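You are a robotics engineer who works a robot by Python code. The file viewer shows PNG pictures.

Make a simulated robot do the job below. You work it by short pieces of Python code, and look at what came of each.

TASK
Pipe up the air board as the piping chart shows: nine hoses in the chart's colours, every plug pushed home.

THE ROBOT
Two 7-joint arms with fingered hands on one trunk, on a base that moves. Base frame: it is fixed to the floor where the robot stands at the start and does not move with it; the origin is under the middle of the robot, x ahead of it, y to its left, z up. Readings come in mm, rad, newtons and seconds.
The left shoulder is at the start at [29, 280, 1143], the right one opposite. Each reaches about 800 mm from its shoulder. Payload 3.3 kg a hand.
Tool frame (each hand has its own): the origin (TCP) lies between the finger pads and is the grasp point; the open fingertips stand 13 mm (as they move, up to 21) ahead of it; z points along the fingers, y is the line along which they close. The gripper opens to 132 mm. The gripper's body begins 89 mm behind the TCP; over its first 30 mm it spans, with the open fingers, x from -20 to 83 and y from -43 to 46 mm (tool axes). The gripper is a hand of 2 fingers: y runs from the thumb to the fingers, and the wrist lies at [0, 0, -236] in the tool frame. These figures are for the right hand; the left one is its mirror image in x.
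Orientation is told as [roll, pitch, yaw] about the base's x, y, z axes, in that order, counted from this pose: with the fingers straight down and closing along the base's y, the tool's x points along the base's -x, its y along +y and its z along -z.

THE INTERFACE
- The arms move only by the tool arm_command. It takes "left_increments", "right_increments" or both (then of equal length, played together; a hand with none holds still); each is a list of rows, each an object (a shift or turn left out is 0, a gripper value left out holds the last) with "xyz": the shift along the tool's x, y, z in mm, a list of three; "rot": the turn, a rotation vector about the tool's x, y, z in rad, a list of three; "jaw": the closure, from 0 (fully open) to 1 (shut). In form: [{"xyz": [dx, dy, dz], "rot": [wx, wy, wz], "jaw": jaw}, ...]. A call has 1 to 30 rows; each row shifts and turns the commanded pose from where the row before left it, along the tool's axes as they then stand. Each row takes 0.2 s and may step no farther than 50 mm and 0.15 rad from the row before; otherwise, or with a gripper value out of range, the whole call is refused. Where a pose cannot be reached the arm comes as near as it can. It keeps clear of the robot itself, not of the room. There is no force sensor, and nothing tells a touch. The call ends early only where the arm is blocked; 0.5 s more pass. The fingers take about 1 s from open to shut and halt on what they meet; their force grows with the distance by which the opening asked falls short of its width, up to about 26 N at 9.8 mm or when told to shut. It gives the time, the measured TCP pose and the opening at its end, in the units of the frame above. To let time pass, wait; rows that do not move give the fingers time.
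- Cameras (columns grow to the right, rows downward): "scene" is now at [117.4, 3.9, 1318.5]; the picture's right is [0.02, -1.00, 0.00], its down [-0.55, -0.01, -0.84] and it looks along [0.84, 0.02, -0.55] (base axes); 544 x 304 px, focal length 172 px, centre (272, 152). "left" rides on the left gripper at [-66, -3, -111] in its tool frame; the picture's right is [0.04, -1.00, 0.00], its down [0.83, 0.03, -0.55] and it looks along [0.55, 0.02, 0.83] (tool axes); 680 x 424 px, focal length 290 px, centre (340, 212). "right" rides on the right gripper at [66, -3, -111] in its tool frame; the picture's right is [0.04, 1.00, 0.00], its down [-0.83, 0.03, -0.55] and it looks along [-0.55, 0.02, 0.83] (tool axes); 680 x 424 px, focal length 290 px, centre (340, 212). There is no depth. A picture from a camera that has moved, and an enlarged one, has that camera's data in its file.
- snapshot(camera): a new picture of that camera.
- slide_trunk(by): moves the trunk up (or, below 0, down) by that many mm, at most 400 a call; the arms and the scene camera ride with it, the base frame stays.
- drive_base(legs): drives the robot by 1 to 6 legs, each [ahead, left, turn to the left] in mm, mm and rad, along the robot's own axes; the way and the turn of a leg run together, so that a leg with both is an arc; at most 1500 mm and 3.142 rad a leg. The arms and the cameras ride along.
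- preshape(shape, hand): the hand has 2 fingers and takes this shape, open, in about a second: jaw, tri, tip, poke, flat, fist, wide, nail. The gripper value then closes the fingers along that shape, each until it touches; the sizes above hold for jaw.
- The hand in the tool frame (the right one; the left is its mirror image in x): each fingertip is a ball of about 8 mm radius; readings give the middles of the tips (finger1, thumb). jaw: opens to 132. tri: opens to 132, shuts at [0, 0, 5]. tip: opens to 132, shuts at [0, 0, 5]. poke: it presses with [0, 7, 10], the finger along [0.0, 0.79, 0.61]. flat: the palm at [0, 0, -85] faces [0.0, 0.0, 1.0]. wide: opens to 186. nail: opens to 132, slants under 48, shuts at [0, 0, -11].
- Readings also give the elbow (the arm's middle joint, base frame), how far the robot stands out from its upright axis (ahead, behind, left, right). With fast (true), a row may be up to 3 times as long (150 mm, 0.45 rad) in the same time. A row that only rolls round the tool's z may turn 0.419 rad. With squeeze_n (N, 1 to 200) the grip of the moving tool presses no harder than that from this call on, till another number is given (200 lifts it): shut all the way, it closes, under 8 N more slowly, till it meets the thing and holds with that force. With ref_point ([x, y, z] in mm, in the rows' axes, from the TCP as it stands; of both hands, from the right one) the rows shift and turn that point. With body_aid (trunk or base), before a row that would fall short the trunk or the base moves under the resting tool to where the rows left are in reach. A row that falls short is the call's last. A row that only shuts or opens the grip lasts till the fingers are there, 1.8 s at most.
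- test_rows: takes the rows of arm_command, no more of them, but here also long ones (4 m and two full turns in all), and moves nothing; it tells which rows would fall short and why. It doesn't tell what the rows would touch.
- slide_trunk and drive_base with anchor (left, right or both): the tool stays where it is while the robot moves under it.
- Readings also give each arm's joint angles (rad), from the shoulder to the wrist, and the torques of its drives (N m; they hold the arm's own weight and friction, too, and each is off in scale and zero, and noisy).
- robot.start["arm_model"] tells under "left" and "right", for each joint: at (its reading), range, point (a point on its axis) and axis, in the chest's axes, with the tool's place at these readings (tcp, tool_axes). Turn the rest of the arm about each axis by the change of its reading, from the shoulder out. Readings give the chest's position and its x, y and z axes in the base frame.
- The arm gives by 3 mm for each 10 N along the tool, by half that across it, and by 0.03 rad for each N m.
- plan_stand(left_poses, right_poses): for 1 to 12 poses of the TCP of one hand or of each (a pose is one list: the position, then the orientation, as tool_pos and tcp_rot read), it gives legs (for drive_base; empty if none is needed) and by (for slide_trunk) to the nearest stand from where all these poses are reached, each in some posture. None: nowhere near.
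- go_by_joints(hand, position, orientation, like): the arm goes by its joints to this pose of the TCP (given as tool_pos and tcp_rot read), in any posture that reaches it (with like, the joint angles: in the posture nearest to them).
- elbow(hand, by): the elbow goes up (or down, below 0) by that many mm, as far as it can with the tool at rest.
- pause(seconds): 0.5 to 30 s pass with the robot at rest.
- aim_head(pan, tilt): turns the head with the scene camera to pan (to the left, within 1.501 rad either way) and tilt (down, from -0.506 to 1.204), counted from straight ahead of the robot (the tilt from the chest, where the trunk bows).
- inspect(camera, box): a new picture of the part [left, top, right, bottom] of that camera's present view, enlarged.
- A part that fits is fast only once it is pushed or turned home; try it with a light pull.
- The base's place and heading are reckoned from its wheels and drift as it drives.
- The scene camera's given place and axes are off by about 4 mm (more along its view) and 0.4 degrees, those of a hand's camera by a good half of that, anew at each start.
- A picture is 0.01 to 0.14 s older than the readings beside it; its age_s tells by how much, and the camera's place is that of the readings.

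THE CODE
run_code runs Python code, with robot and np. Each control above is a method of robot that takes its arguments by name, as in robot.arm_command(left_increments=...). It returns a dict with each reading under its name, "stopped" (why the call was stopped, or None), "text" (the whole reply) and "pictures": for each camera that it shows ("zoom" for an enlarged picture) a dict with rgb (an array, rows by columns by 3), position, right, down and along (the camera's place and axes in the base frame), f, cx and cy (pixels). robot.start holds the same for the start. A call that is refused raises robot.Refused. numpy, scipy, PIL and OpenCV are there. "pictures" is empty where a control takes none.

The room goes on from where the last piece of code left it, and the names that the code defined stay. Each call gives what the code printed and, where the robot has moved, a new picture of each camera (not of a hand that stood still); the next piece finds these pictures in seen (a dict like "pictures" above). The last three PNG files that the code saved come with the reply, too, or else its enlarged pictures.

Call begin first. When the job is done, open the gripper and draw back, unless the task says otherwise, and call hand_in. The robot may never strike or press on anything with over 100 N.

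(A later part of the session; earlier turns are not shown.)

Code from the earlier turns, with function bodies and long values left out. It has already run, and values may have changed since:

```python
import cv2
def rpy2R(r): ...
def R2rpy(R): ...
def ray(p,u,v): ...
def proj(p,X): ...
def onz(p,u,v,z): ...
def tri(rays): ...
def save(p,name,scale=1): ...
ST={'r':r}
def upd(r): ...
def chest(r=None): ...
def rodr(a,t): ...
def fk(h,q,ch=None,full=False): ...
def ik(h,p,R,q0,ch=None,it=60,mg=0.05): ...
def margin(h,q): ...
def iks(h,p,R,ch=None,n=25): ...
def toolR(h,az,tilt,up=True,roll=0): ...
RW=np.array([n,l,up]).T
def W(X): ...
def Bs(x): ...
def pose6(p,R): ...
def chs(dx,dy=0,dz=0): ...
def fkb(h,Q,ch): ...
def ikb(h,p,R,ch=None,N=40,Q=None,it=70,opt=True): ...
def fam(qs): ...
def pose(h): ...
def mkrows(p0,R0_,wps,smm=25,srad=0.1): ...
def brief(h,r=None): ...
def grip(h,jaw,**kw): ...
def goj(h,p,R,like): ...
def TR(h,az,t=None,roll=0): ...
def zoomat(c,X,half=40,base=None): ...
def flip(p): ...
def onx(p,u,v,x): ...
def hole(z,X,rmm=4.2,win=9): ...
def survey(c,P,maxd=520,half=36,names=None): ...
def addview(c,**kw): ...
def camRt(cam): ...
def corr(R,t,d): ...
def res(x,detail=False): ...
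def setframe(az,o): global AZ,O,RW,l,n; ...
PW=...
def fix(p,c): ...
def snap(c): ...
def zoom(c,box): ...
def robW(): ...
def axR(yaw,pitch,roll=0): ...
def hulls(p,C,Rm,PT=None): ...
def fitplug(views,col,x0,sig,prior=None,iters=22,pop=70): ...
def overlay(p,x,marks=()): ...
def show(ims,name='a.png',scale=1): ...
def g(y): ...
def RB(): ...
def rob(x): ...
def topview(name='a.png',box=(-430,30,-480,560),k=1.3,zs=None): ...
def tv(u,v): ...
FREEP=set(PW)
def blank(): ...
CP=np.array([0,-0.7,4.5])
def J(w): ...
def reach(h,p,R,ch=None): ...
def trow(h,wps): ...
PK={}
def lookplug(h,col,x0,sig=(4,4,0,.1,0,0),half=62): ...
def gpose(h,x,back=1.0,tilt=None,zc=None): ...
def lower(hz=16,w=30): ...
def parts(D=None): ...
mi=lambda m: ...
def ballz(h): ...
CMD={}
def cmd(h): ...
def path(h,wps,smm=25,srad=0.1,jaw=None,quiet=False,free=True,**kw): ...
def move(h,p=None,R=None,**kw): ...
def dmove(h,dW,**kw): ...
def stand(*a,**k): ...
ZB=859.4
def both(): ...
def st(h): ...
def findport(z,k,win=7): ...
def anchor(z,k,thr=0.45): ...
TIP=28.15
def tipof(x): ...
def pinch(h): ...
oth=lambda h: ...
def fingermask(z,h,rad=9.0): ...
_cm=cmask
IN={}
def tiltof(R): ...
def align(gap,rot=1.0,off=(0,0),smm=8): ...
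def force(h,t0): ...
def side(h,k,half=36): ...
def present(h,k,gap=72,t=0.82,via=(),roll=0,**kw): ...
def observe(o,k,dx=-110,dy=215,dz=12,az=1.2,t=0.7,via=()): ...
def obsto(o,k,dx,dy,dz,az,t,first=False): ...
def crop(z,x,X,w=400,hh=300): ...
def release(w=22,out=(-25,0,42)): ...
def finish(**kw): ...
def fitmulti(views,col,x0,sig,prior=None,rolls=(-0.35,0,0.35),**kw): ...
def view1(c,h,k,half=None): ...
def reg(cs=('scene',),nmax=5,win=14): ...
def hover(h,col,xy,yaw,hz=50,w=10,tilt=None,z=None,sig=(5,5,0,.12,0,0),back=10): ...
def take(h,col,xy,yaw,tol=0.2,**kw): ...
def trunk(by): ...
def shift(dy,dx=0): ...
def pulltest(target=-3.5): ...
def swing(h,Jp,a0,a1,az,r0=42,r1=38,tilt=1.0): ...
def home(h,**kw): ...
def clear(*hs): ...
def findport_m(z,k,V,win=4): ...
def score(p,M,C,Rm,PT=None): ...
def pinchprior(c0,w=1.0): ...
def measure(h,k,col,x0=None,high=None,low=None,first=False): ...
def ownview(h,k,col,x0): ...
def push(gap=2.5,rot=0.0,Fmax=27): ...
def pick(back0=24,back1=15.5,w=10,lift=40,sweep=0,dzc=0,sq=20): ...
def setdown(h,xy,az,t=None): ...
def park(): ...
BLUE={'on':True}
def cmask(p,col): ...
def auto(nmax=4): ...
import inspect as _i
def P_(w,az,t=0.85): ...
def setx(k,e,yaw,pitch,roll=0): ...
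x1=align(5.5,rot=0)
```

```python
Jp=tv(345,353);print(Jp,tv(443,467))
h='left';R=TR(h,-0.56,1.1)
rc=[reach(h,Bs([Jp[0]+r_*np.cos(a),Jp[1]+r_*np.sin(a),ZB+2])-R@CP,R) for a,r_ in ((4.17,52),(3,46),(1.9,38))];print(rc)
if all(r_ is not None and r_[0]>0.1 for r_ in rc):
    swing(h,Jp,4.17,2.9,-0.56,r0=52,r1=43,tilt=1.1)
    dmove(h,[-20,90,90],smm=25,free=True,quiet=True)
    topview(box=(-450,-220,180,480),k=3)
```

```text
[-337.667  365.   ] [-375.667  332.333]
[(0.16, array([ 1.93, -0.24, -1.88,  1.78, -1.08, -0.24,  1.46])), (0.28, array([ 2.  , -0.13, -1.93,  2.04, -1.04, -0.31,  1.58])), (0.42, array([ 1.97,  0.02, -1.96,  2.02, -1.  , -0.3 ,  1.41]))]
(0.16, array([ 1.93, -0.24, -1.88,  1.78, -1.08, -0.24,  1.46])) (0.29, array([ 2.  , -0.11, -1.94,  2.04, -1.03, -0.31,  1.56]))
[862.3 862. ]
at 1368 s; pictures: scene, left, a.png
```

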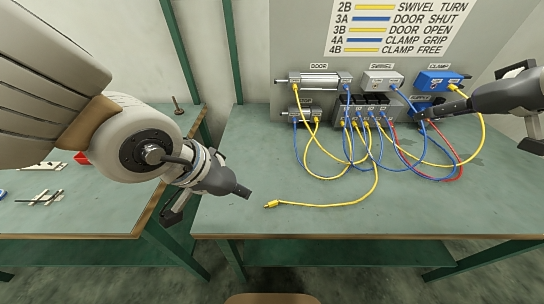

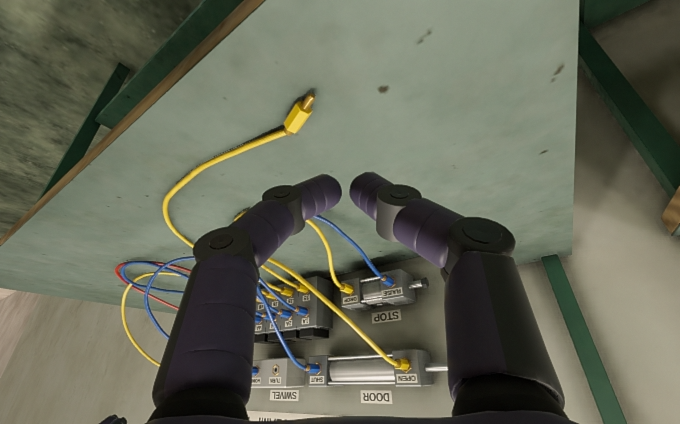

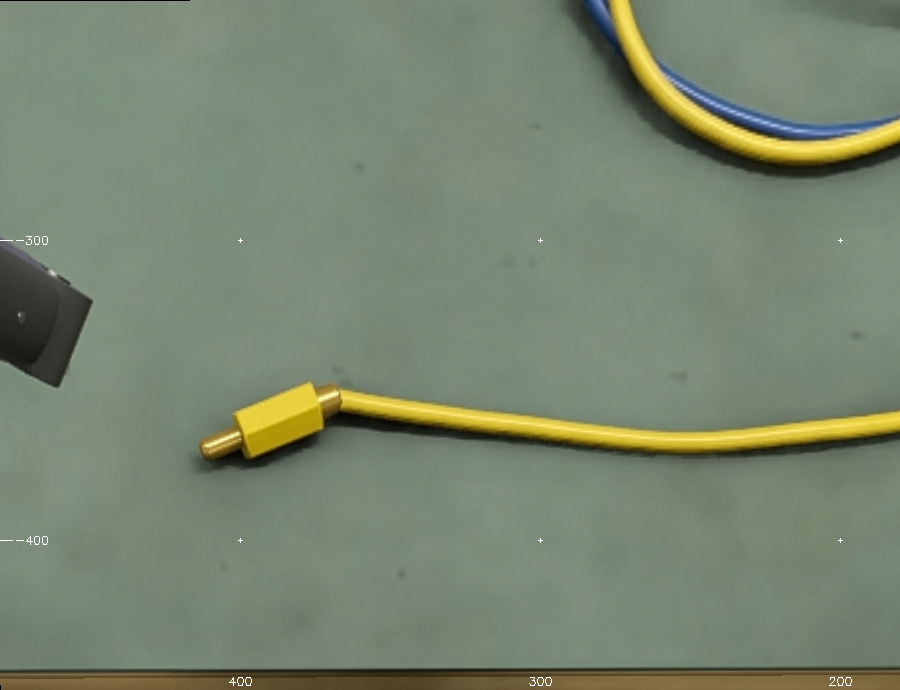

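```python
Jp=tv(340,398)
swing('left',Jp,2.55,2.05,-0.56,r0=42,r1=39,tilt=1.1)
dmove('left',[-10,110,110],smm=25,free=True,quiet=True)
topview(box=(-450,-220,180,480),k=3)
```

```text
(0.33, array([ 2.03, -0.07, -1.96,  2.14, -1.02, -0.33,  1.61])) (0.4, array([ 2.01, -0.  , -1.97,  2.12, -1.  , -0.33,  1.52]))
[862.4 862.1]
at 1374 s; pictures: scene, left, a.png
```

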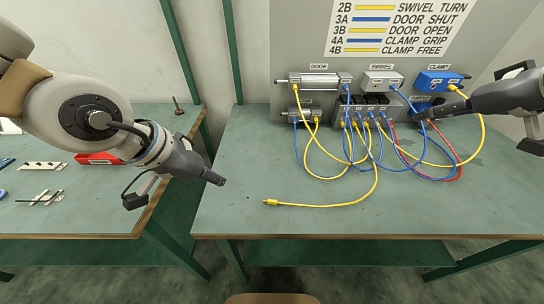

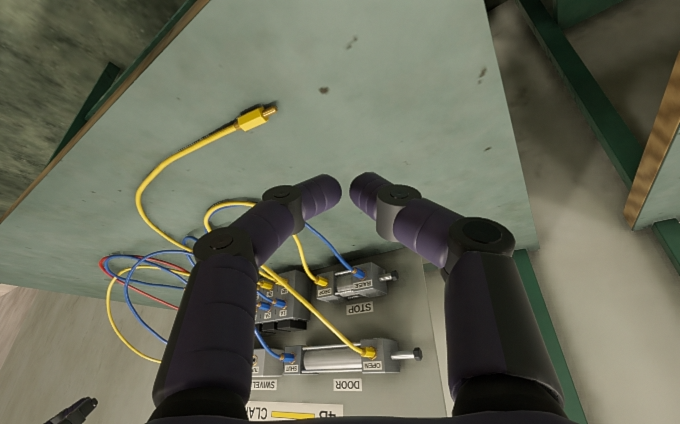

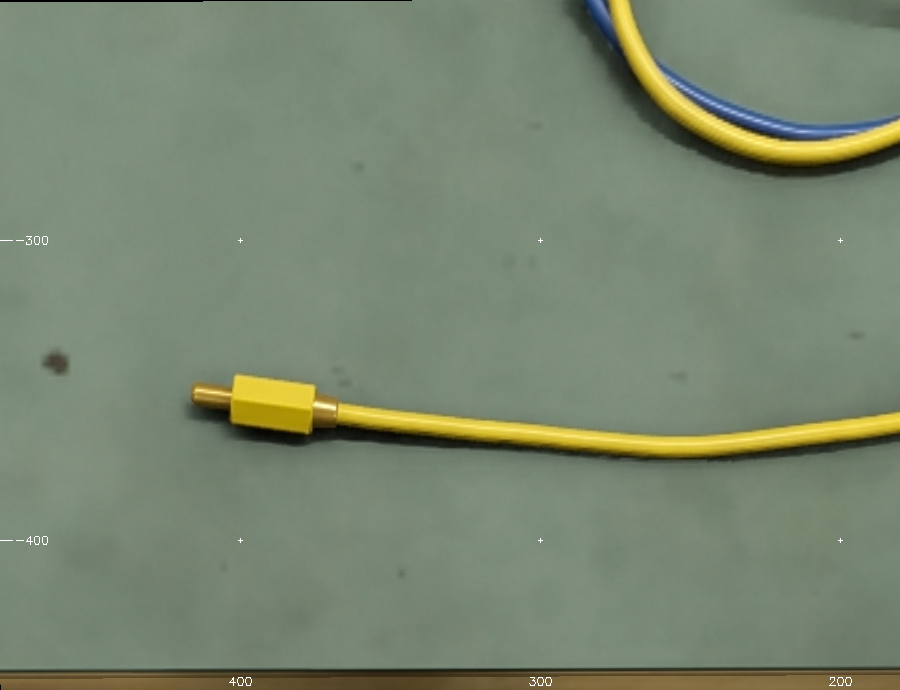

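```python
xy=tv(272,404);home('left',quiet=True)
stand(440,x=-728)
ok=take('right','y',xy,1.447);print(ok,PK.get('gap'),PK['x'])
```

```text
stand [-733.028  445.682    0.003] None
reg 2 [0.118 1.516 0.002] max res 0.2 robot [-732.435  445.336    0.001]
(0.54, array([ 1.63,  0.62, -1.77,  1.98, -0.72,  0.01, -0.12]))
right W [-358.6  375.8  910.4] rot [ 0.001 -0.672  1.78 ] w 9.6 q [ 1.81  0.68 -1.79  2.07 -0.74  0.11  0.  ] t 1381.5 
plug [-356.178  388.867  856.7      1.432    0.       0.   ] [327]
[ 0.1 -1.6] [860.6 860.7] [860.8 860.8] [860.9 860.1] [860.8 861.7] [860.7 861.6] [859.9 860.7] tips [[-0.8, 8.1, 7.3], [-0.5, -9.9, 5.7]]
True 18.0 [-356.178  388.867  856.7      1.432    0.       0.   ]
at 1389 s; pictures: scene, right, left, a.png
```

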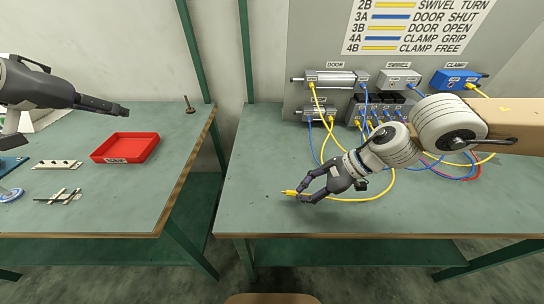

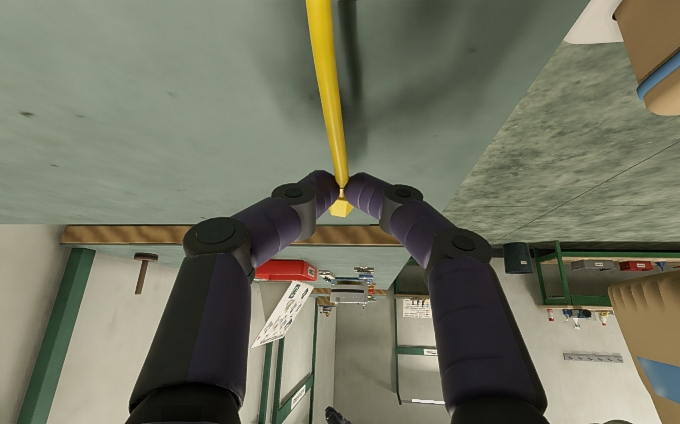

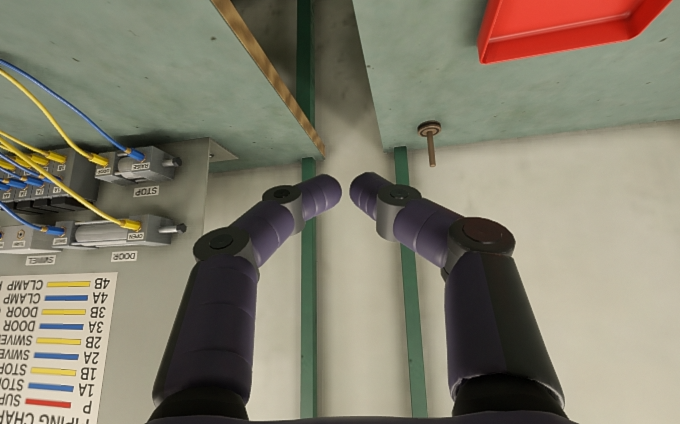

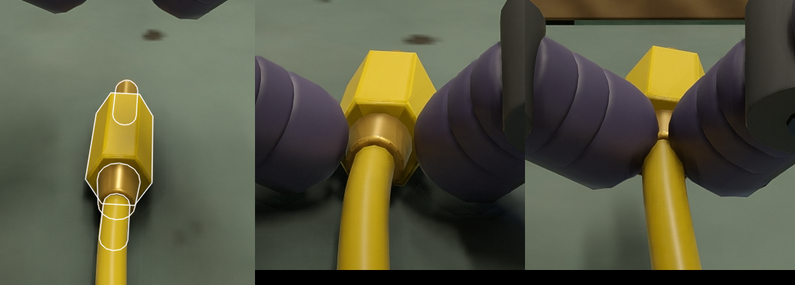

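```python
h='right'
path(h,[P_([-355,368,945],1.4,0.9),P_([-345,350,990],1.28)],smm=16,srad=0.08,quiet=True)
trunk(100)
shift(-120,25);p=W(pinch(h));print(p)
path(h,[P_([p[0]+22,p[1]-30,1108],0.85)],smm=16,srad=0.08,quiet=True)
stand(210,x=-678);p=W(pinch(h));print(p)
present('right','TURN',gap=70,t=0.88,via=[P_([-225,45,1118],0.4),P_([-150,22,1088],0.1)],quiet=True)
x=measure('right','TURN','y',high=dict(dx=-120),low=dict(dz=62),first=True);print(IN['good'],ST['r']['right_fingertips'])
```

```text
trunk [-722.  443. 1236.] [0.9459, 0.3238, -0.0193] None [array([-307.,  763., 1213.]), array([-345.,  347., 1096.])]
[-318.278  228.433 1089.458]
stand [-673.329  213.046    0.002] None
reg 2 [ 2.229 -3.602  0.   ] max res 0.1 robot [-675.484  216.879    0.002]
[-268.403   92.954 1107.043]
tip-port [-20.3  -0.7   4.6] (side only [-1.7  4.6] ) yaw,pitch,roll [-0.004  0.084 -0.364] pinch-centre [-20.6   0.4   3.1] anch [0.87, 0.88, 0.6] [-0.1 -1.  -0.5] sc [203, 249, 578]
True [[0.7, 7.7, 6.8], [0.3, -10.3, 5.3]]
at 1408 s; pictures: scene, right, left, m.png
```

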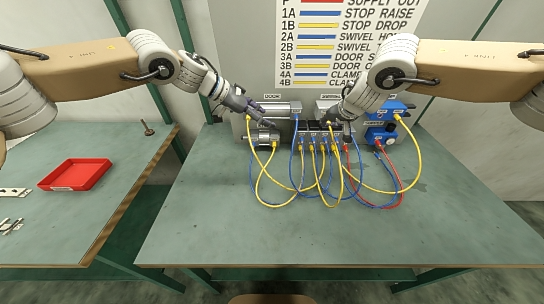

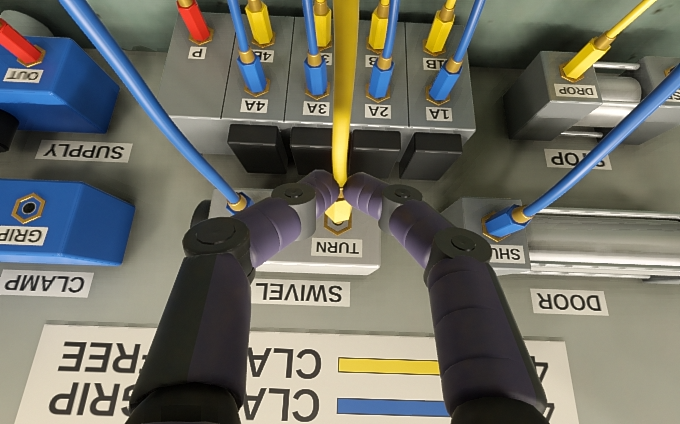

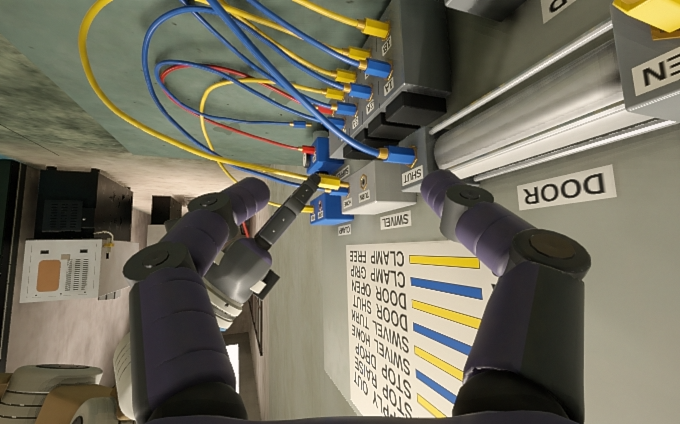

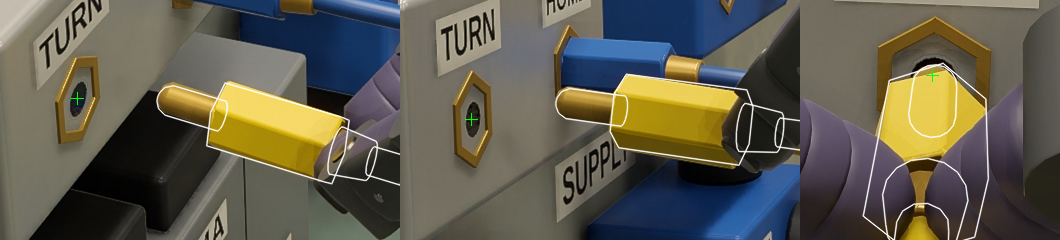

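```python
x1=align(7,rot=0.6);x=measure('right','TURN','y',x1);e=tipof(x)-PW['TURN'];print(IN['good'])
if np.abs(e[1:]).max()<2.2 and np.abs(x[3:5]).max()<0.08 and min(IN['scores'][:2])>150:
    x=x.copy();x[1:3]-=0.2*e[1:];IN['x']=x;finish(rot=0.4);print(IN['ok'],FREEP)
```

```text
tilt 0.93
tip-port [-8.3  0.4 -2.1] (side only [-0.9 -2.3] ) yaw,pitch,roll [-0.014  0.02  -0.338] pinch-centre [-21.8   0.8   2.8] anch [0.85, 0.87, 0.53] [-0.3  0.7 -1.1] sc [256, 252, 606]
True
tilt 0.94
1.0mm:-1N 4.4mm:0N 7.3mm:5N 9.9mm:8N 10.3mm:13N 12.8mm:15N 15.9mm:12N 18.2mm:16N 18.4mm:20N  [19.6  0.5 -2.3]
pull [-5.2  0.4 -0.5] pinch moved -5.0
True {'GRIP'}
at 1426 s; pictures: scene, right, left, m.png, a.png
```

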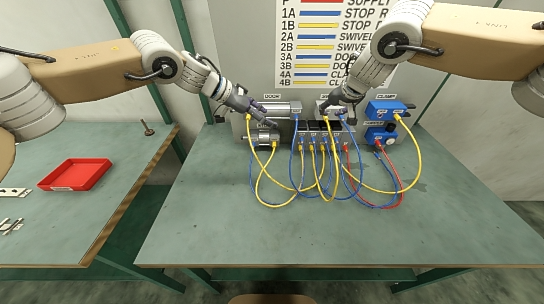

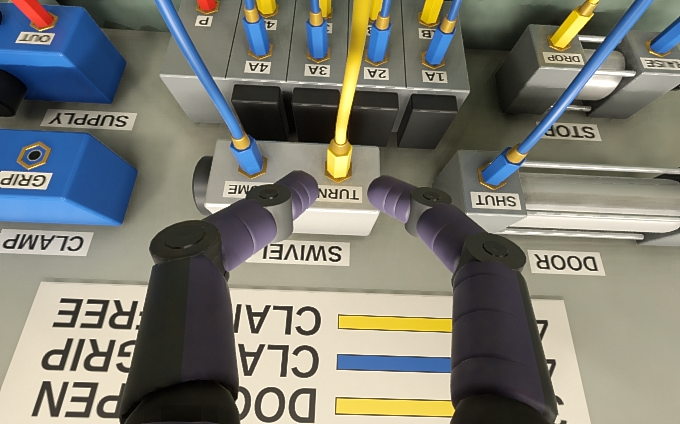

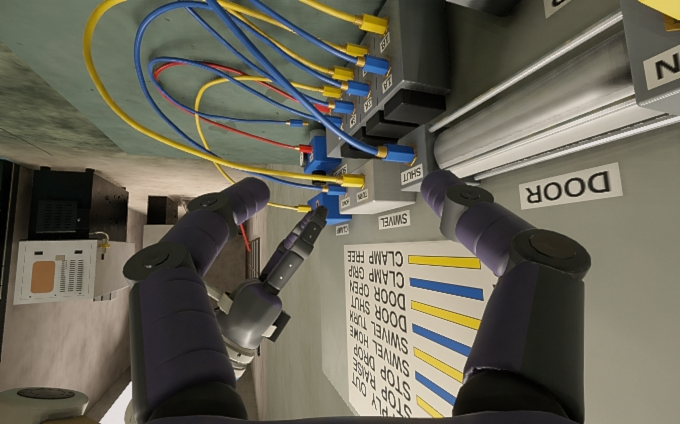

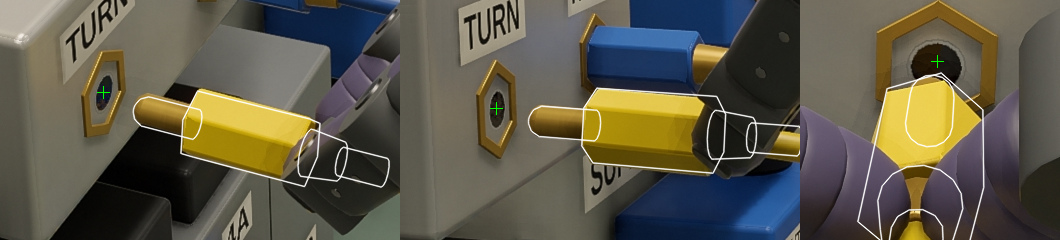

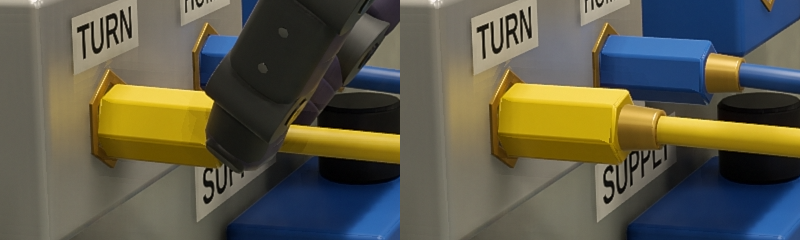

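```python
dmove('right',[-40,0,40],smm=18,free=True,quiet=True)
park();stand(-180,x=-700);topview(box=(-450,40,-420,120),k=1.9)
```

```text
trunk [-668.  214. 1144.] [0.945, 0.324, -0.0439] None [array([-258.,  537., 1106.]), array([-256., -103., 1107.])]
stand [-702.304 -185.649    0.008] None
reg 2 [ 1.851 -5.878  0.001] max res 0.6 robot [-704.263 -179.349    0.008]
at 1439 s; pictures: scene, right, left, a.png
```

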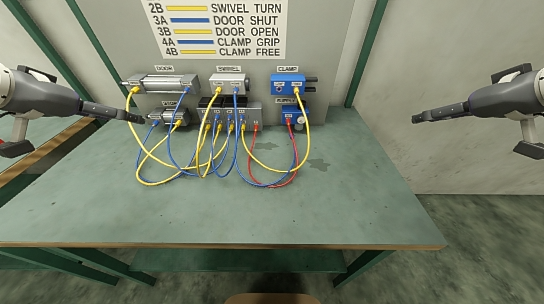

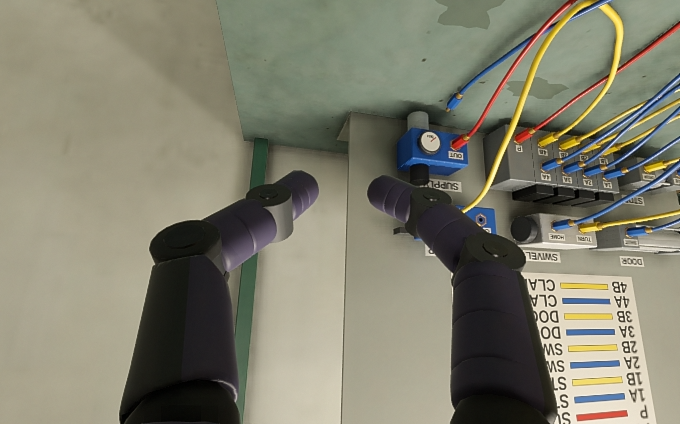

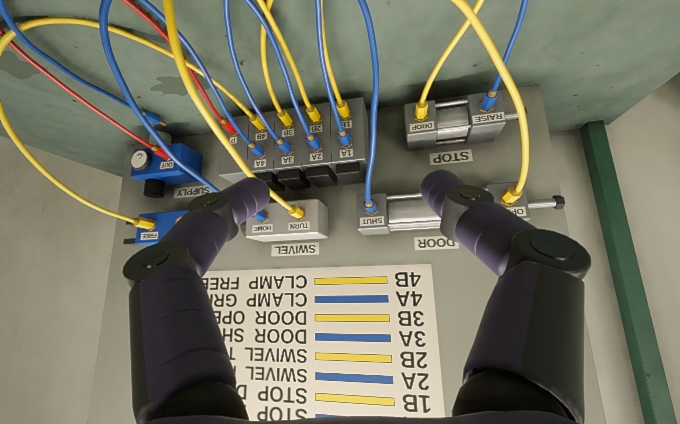

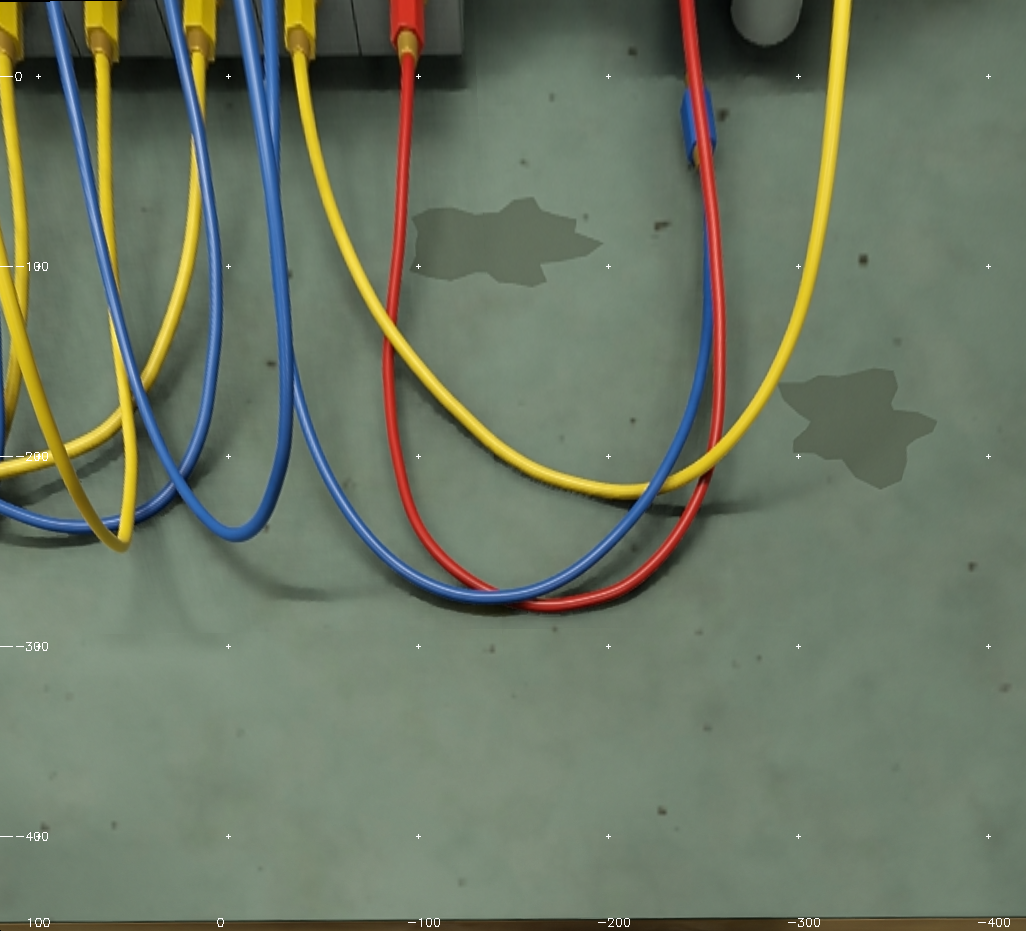

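```python
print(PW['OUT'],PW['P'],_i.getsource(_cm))
home('right',quiet=True)
stand(-320,x=-715)
S0=zoomat('scene',Bs([-235,-200,870]),45)
h='left';R=TR(h,-0.82,1.0);print(reach(h,Bs([-245,-200,865])-R@CP,R))
path(h,[P_([-260,-180,1030],-0.82,1.0),P_([-255,-188,935],-0.82,1.0)],smm=30,srad=0.13,jaw=J(14),quiet=True)
L0=zoomat('left',Bs([-240,-203,870]),110)
show([S0['rgb'],flip(L0)])
```

```text
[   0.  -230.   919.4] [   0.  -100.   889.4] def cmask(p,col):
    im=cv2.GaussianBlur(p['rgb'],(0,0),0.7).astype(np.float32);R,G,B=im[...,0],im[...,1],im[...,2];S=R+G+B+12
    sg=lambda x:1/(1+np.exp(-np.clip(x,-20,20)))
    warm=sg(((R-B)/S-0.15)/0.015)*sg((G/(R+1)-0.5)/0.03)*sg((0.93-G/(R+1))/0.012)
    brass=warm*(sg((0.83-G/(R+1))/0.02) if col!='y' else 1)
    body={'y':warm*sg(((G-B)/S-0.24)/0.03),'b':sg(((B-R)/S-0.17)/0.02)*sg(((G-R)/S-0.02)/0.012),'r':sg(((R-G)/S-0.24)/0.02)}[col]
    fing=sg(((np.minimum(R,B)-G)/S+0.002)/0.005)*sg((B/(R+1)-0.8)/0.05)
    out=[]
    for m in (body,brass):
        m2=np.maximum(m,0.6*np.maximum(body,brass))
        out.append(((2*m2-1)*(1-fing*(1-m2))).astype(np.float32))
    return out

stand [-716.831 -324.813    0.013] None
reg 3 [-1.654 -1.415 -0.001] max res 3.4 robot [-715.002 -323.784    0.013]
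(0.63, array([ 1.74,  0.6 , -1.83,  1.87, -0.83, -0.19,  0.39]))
at 1445 s; pictures: scene, right, left, a.png
```

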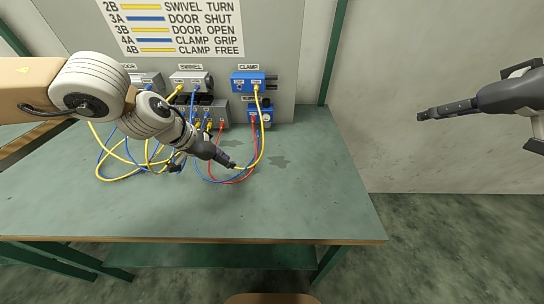

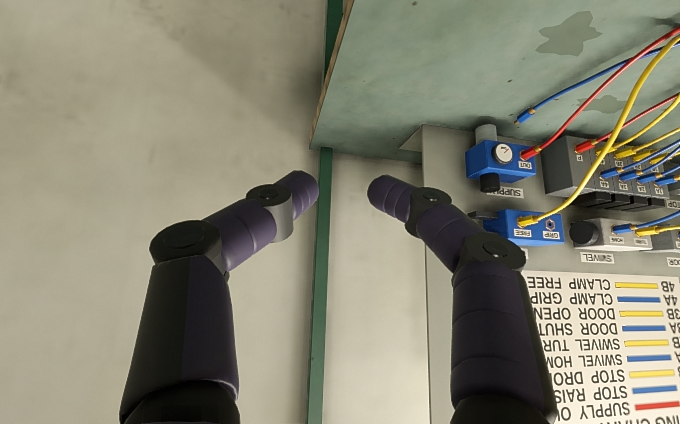

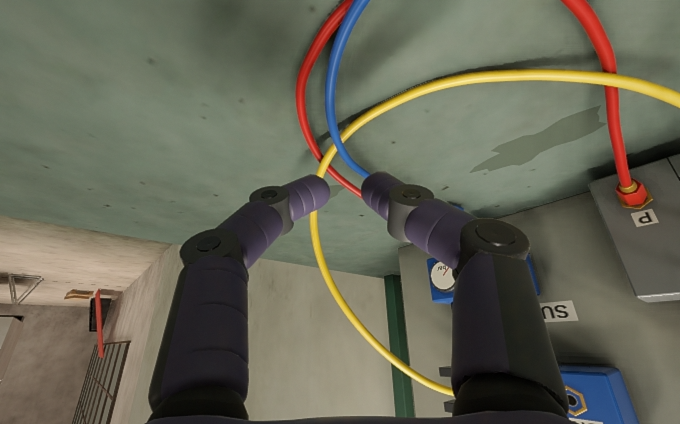

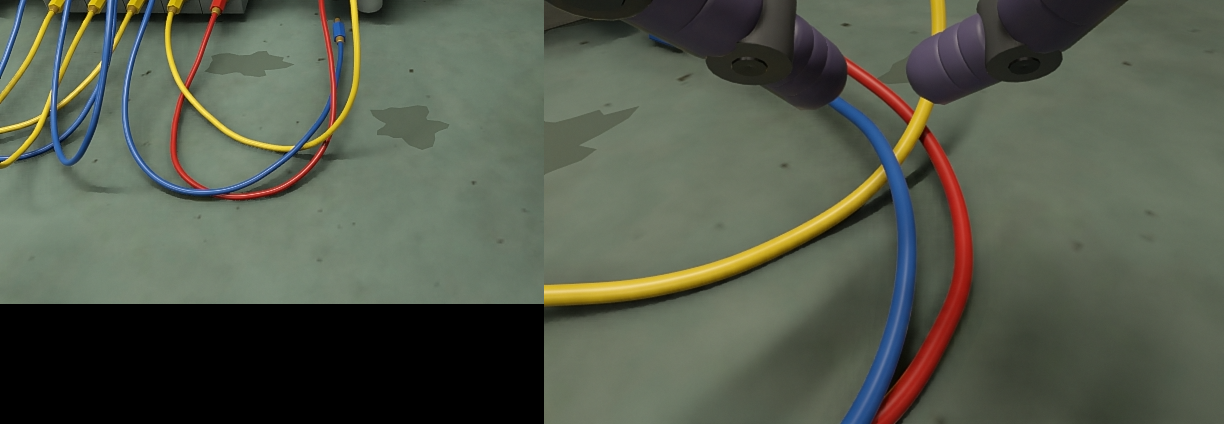

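```python
def centre_tri(A,B,col,rows):
    Ma=_cm(A,col)[0]>0.3;Mb=(_cm(B,col)[0]>0.0).astype(np.uint8);D=cv2.GaussianBlur(Mb.astype(np.float32),(0,0),2.0);out=[]
    for v,u0,u1 in rows:
        us=np.nonzero(Ma[v,u0:u1])[0]
        if len(us)<3: continue
        u=u0+us.mean()+0.5;o,d=ray(A,u,v+0.5);zs=np.arange(848,925,0.25);X=o+np.outer((zs-o[2])/d[2],d)
        q=(proj(B,X)-0.5).astype(np.float32);s=cv2.remap(D,q[:,:1].copy(),q[:,1:].copy(),cv2.INTER_LINEAR)[:,0];i=s.argmax()
        dep=(X[i]-A['position'])@A['along'];out.append(W(X[i]));print(v,W(X[i]).round(1),round(float(s[i]),2),'width mm',round(len(us)*dep/A['f'],1))
    return np.array(out)
C=centre_tri(L0,S0,'b',[(v,250,420) for v in range(20,300,25)])
```

```text
20 [-269.4 -162.2  853.8] 0.78 width mm 6.7
45 [-268.3 -168.   855.8] 0.82 width mm 6.4
70 [-266.6 -174.1  857.2] 0.8 width mm 6.4
95 [-263.7 -180.3  858.2] 0.81 width mm 5.8
120 [-260.6 -186.6  859.8] 0.81 width mm 6.0
145 [-256.9 -193.   861.5] 0.78 width mm 5.6
170 [-252.2 -199.6  863. ] 0.72 width mm 5.5
195 [-246.4 -206.4  864.5] 0.74 width mm 5.5
220 [-239.1 -213.3  866. ] 0.87 width mm 5.7
245 [-229.3 -221.8  866.2] 0.73 width mm 6.1
270 [-218.  -228.5  868. ] 0.74 width mm 6.0
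295 [-201.9 -236.9  868. ] 0.8 width mm 7.7
at 1445 s; pictures: none, as the robot has not moved
```

```python
h='left'
path(h,[P_([-246.4,-206.4,885],-0.81,1.0)],smm=15,quiet=True,jaw=J(10))
z1=flip(zoomat(h,pinch(h),70))
p,R=P_([-246.4,-206.4,863],-0.81,1.0);move(h,p,R,smm=6,quiet=True,free=False);print(W(pinch(h)),ballz(h))
z2=flip(zoomat(h,pinch(h),70))
grip(h,1.0,squeeze_n=12);print(ST['r']['left_fingertips'])
dmove(h,[-12,0,35],smm=8,quiet=True);print(ST['r']['left_fingertips'])
z3=flip(zoomat(h,pinch(h),70))
show([z1[:,130:550],z2[:,130:550],z3[:,130:550]])
```

```text
[-246.069 -207.955  863.298] [862.9 863.7]
[[-0.1, 8.0, 7.4], [-0.1, -8.8, 5.9]]
[[-0.1, 8.0, 7.4], [0.4, -7.5, 6.6]]
at 1450 s; pictures: scene, left, a.png
```

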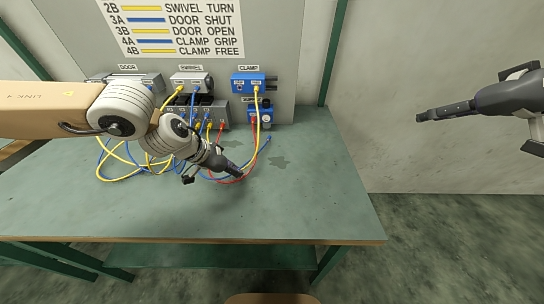

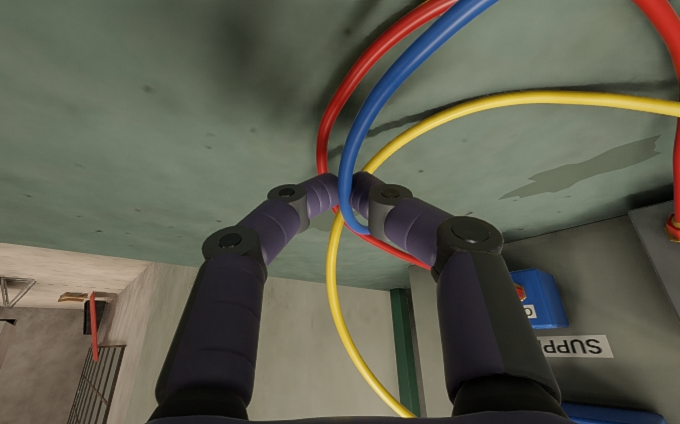

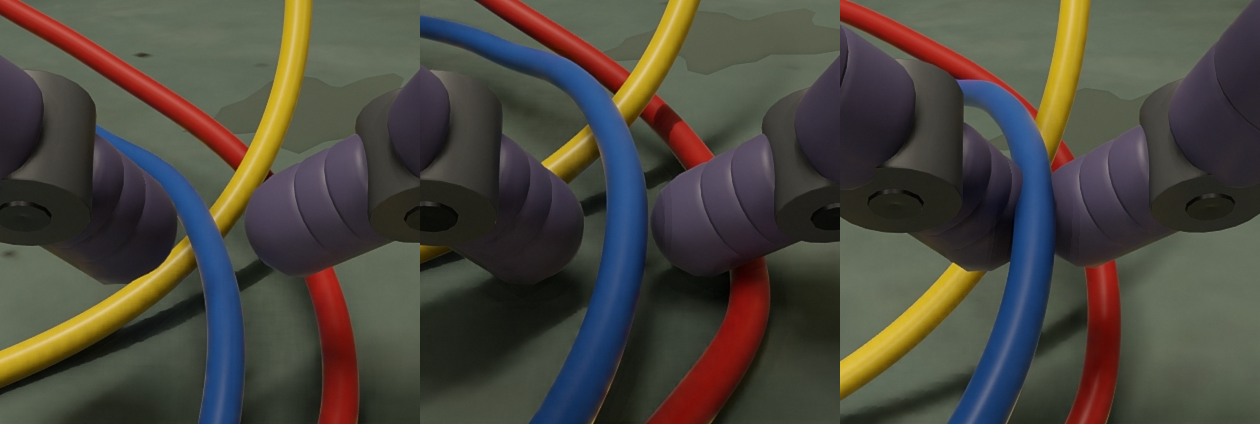

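```python
def hz(w,half=60): return zoomat('scene',Bs(w),half)['rgb']
ims=[hz([-180,-250,880])]
path(h,[P_([-300,-205,935],-0.9,1.0)],smm=8,quiet=True,free=False);ims.append(hz([-180,-250,880]))
show(ims);print(W(pinch(h)))
```

```text
[-299.779 -204.866  934.133]
at 1452 s; pictures: scene, left, a.png
```

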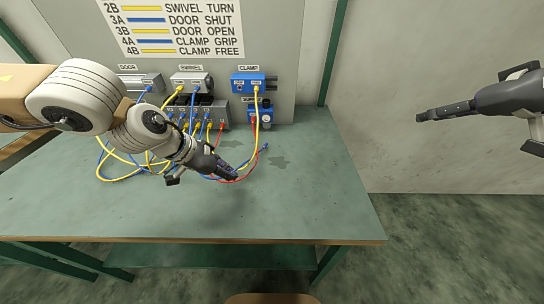

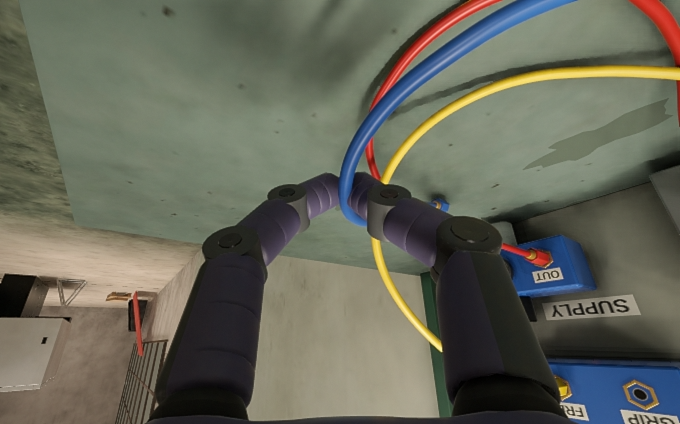

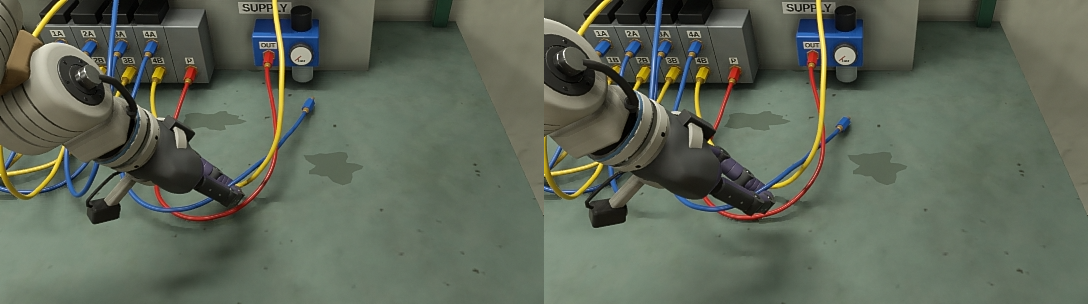

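```python
ims=[]
for w_ in ([-335,-180,945],[-370,-160,965]):
    path(h,[P_(w_,-0.8,1.0)],smm=8,quiet=True,free=False);ims.append(hz([-220,-220,900],55))
show(ims);print(W(pinch(h)))
```

```text
[-369.944 -160.396  963.047]
at 1456 s; pictures: scene, left, a.png
```

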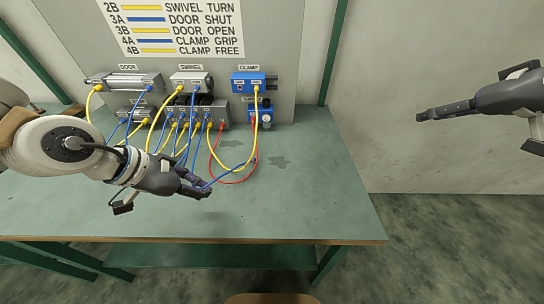

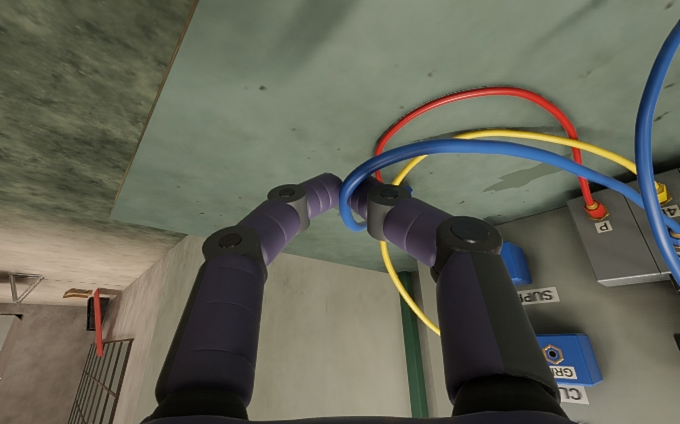

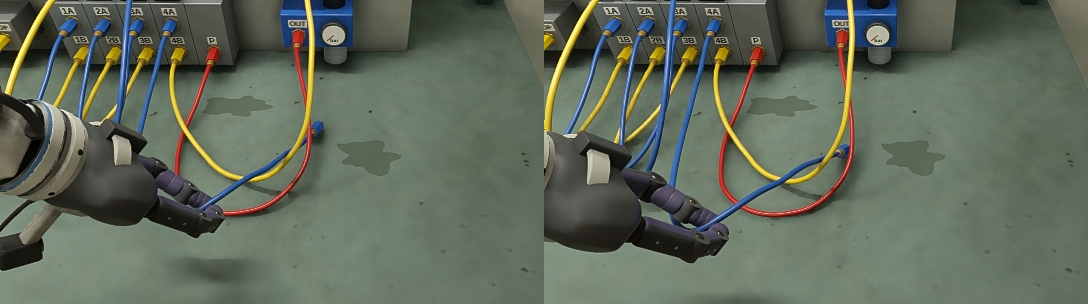

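```python
ims=[]
for w_ in ([-385,-145,990],[-385,-140,1030]):
    path(h,[P_(w_,-0.8,1.0)],smm=7,quiet=True,free=False);ims.append(hz([-240,-220,920],55))
show(ims);print(W(pinch(h)))
```

```text
[-369.751 -155.81  1007.242]
at 1458 s; pictures: scene, left, a.png
```

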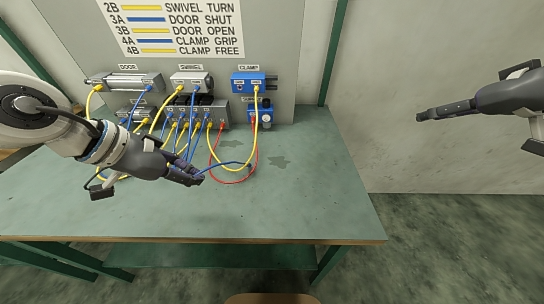

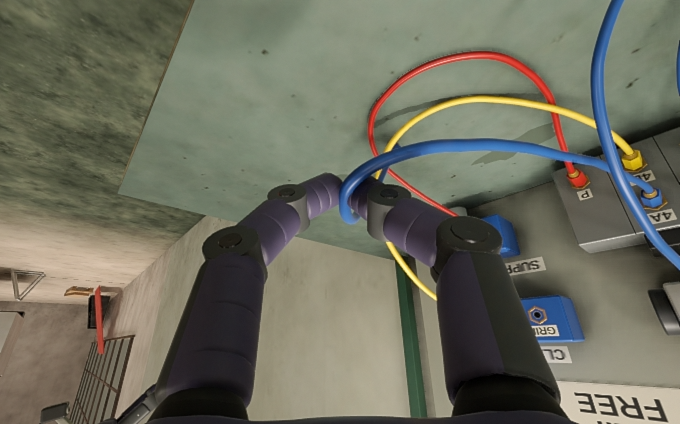

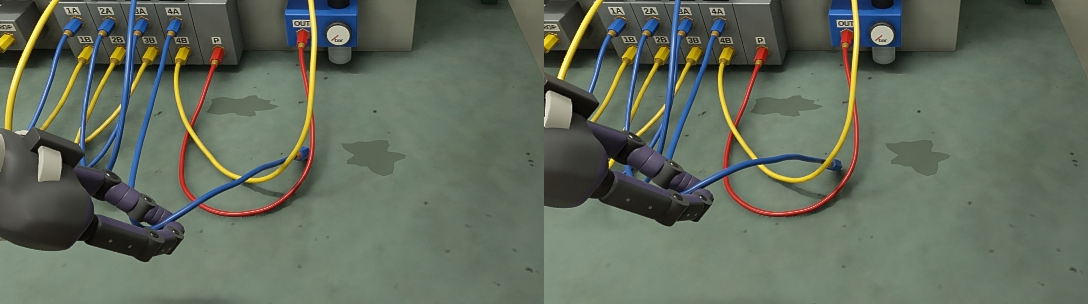

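```python
print(ST['r'].get('text','')[:600])
CMD.clear()
trunk(45);ims=[hz([-240,-220,940],55)]
trunk(45);ims.append(hz([-240,-220,960],55));show(ims);print(W(pinch(h)))
```

```text
time_s: 1458.3
left_tool_pos: [773.2, -100.6, 1012.3]
left_tcp_rot: [-0.001, 0.568, 2.671]
left_gripper_width: 0.0
left_shape: jaw
left_fingertips: [[0.1, 7.8, 7.1], [-0.1, -6.4, 4.9]]
left_joint angles: [2.742, 0.714, -2.349, 2.477, -0.604, 0.112, 0.909]
left_joint torques: [5.88, -3.26, 2.2, -2.29, 0.69, -0.01, 0.12]
left_elbow: [487.7, 107.1, 1344.4]
right_tool_pos: [1010.5, -533.9, 1112.1]
right_tcp_rot: [0.002, -0.769, 0.539]
right_gripper_width: 21.0
right_shape: jaw
right_fingertips: [[0.4, 18.4, 5.6], [-0.6, -19.3, 5.0]]
right_joint angles: [2.414, 1.127, -1.555, 2.293, -1.473, 0.099, 
trunk [-705. -324. 1190.] [0.9406, 0.3382, -0.0303] None [array([-371., -149., 1058.]), array([-290., -640., 1155.])]
trunk [-704. -322. 1234.] [0.9408, 0.3382, -0.0222] None [array([-367., -147., 1101.]), array([-288., -640., 1202.])]
[-361.714 -146.964 1095.698]
at 1461 s; pictures: scene, right, left, a.png
```

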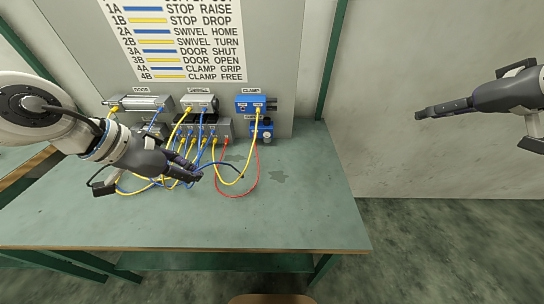

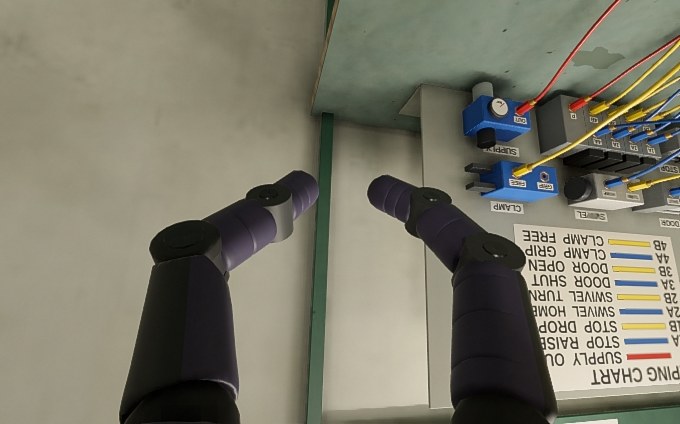

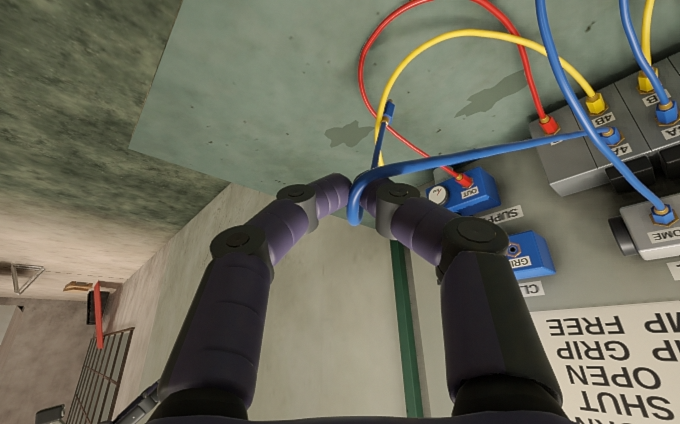

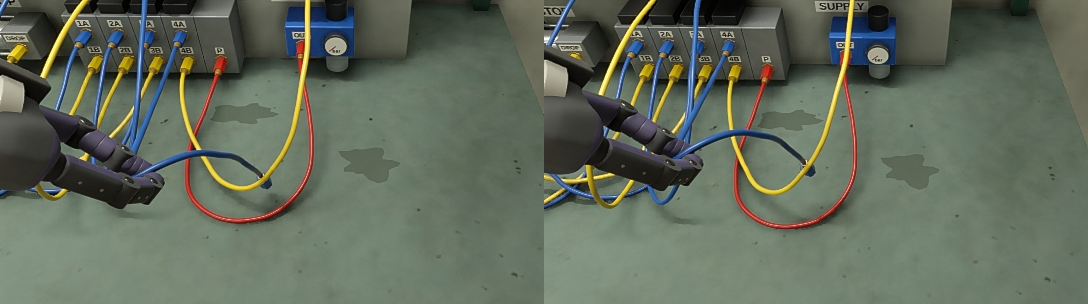

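```python
dmove(h,[50,8,0],smm=9,quiet=True);ims=[hz([-220,-200,980],50)];print(W(pinch(h)))
dmove(h,[15,0,35],smm=9,quiet=True);print(W(pinch(h)))
trunk(45);ims.append(hz([-220,-200,1010],50));show(ims);print(W(pinch(h)))
```

```text
[-320.059 -144.711 1097.51 ]
[-305.247 -143.474 1133.21 ]
trunk [-707. -323. 1277.] [0.941, 0.3383, -0.0132] None [array([-306., -142., 1181.]), array([-288., -641., 1246.])]
[-302.859 -143.289 1175.569]
at 1467 s; pictures: scene, right, left, a.png
```

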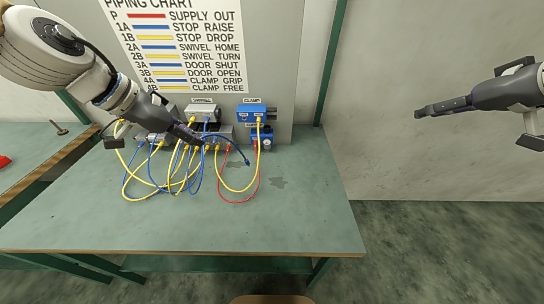

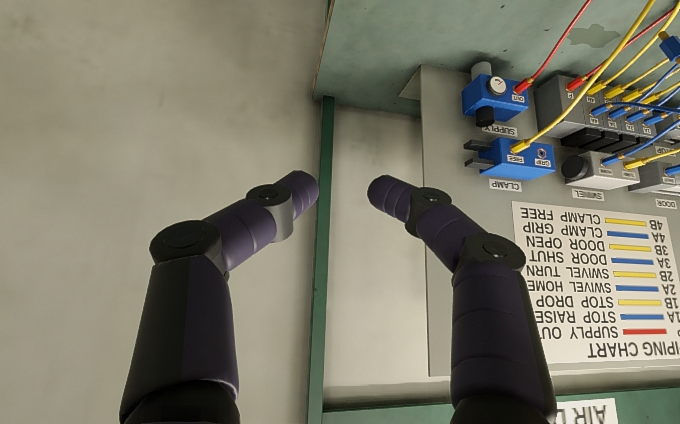

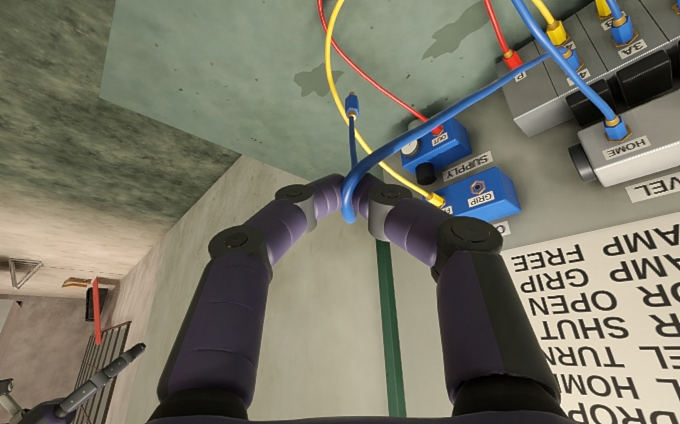

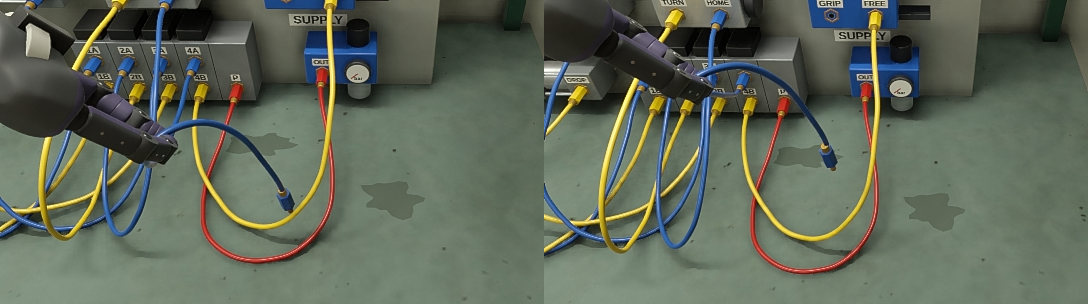

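```python
for w_,a_ in (([-330,-190,1140],-1.2),([-345,-225,1100],-1.45)):
    p,R=P_(w_,a_,1.0);print(reach(h,p,R))
path(h,[P_([-325,-180,1150],-1.2,1.0),P_([-345,-225,1100],-1.45,1.0)],smm=10,srad=0.06,quiet=True,free=False);print(W(pinch(h)))
robot.pause(seconds=1.0)
S1=zoomat('scene',Bs([-330,-300,1000]),70);L1=snap('left');show([S1['rgb'],flip(L1)])
```

```text
(0.43, array([ 2.09,  0.78, -1.74,  2.09, -0.97,  0.31,  0.28]))
(0.49, array([ 1.94,  0.69, -1.72,  2.02, -0.93,  0.32,  0.04]))
[-337.815 -222.272 1097.662]
at 1474 s; pictures: scene, left, a.png
```

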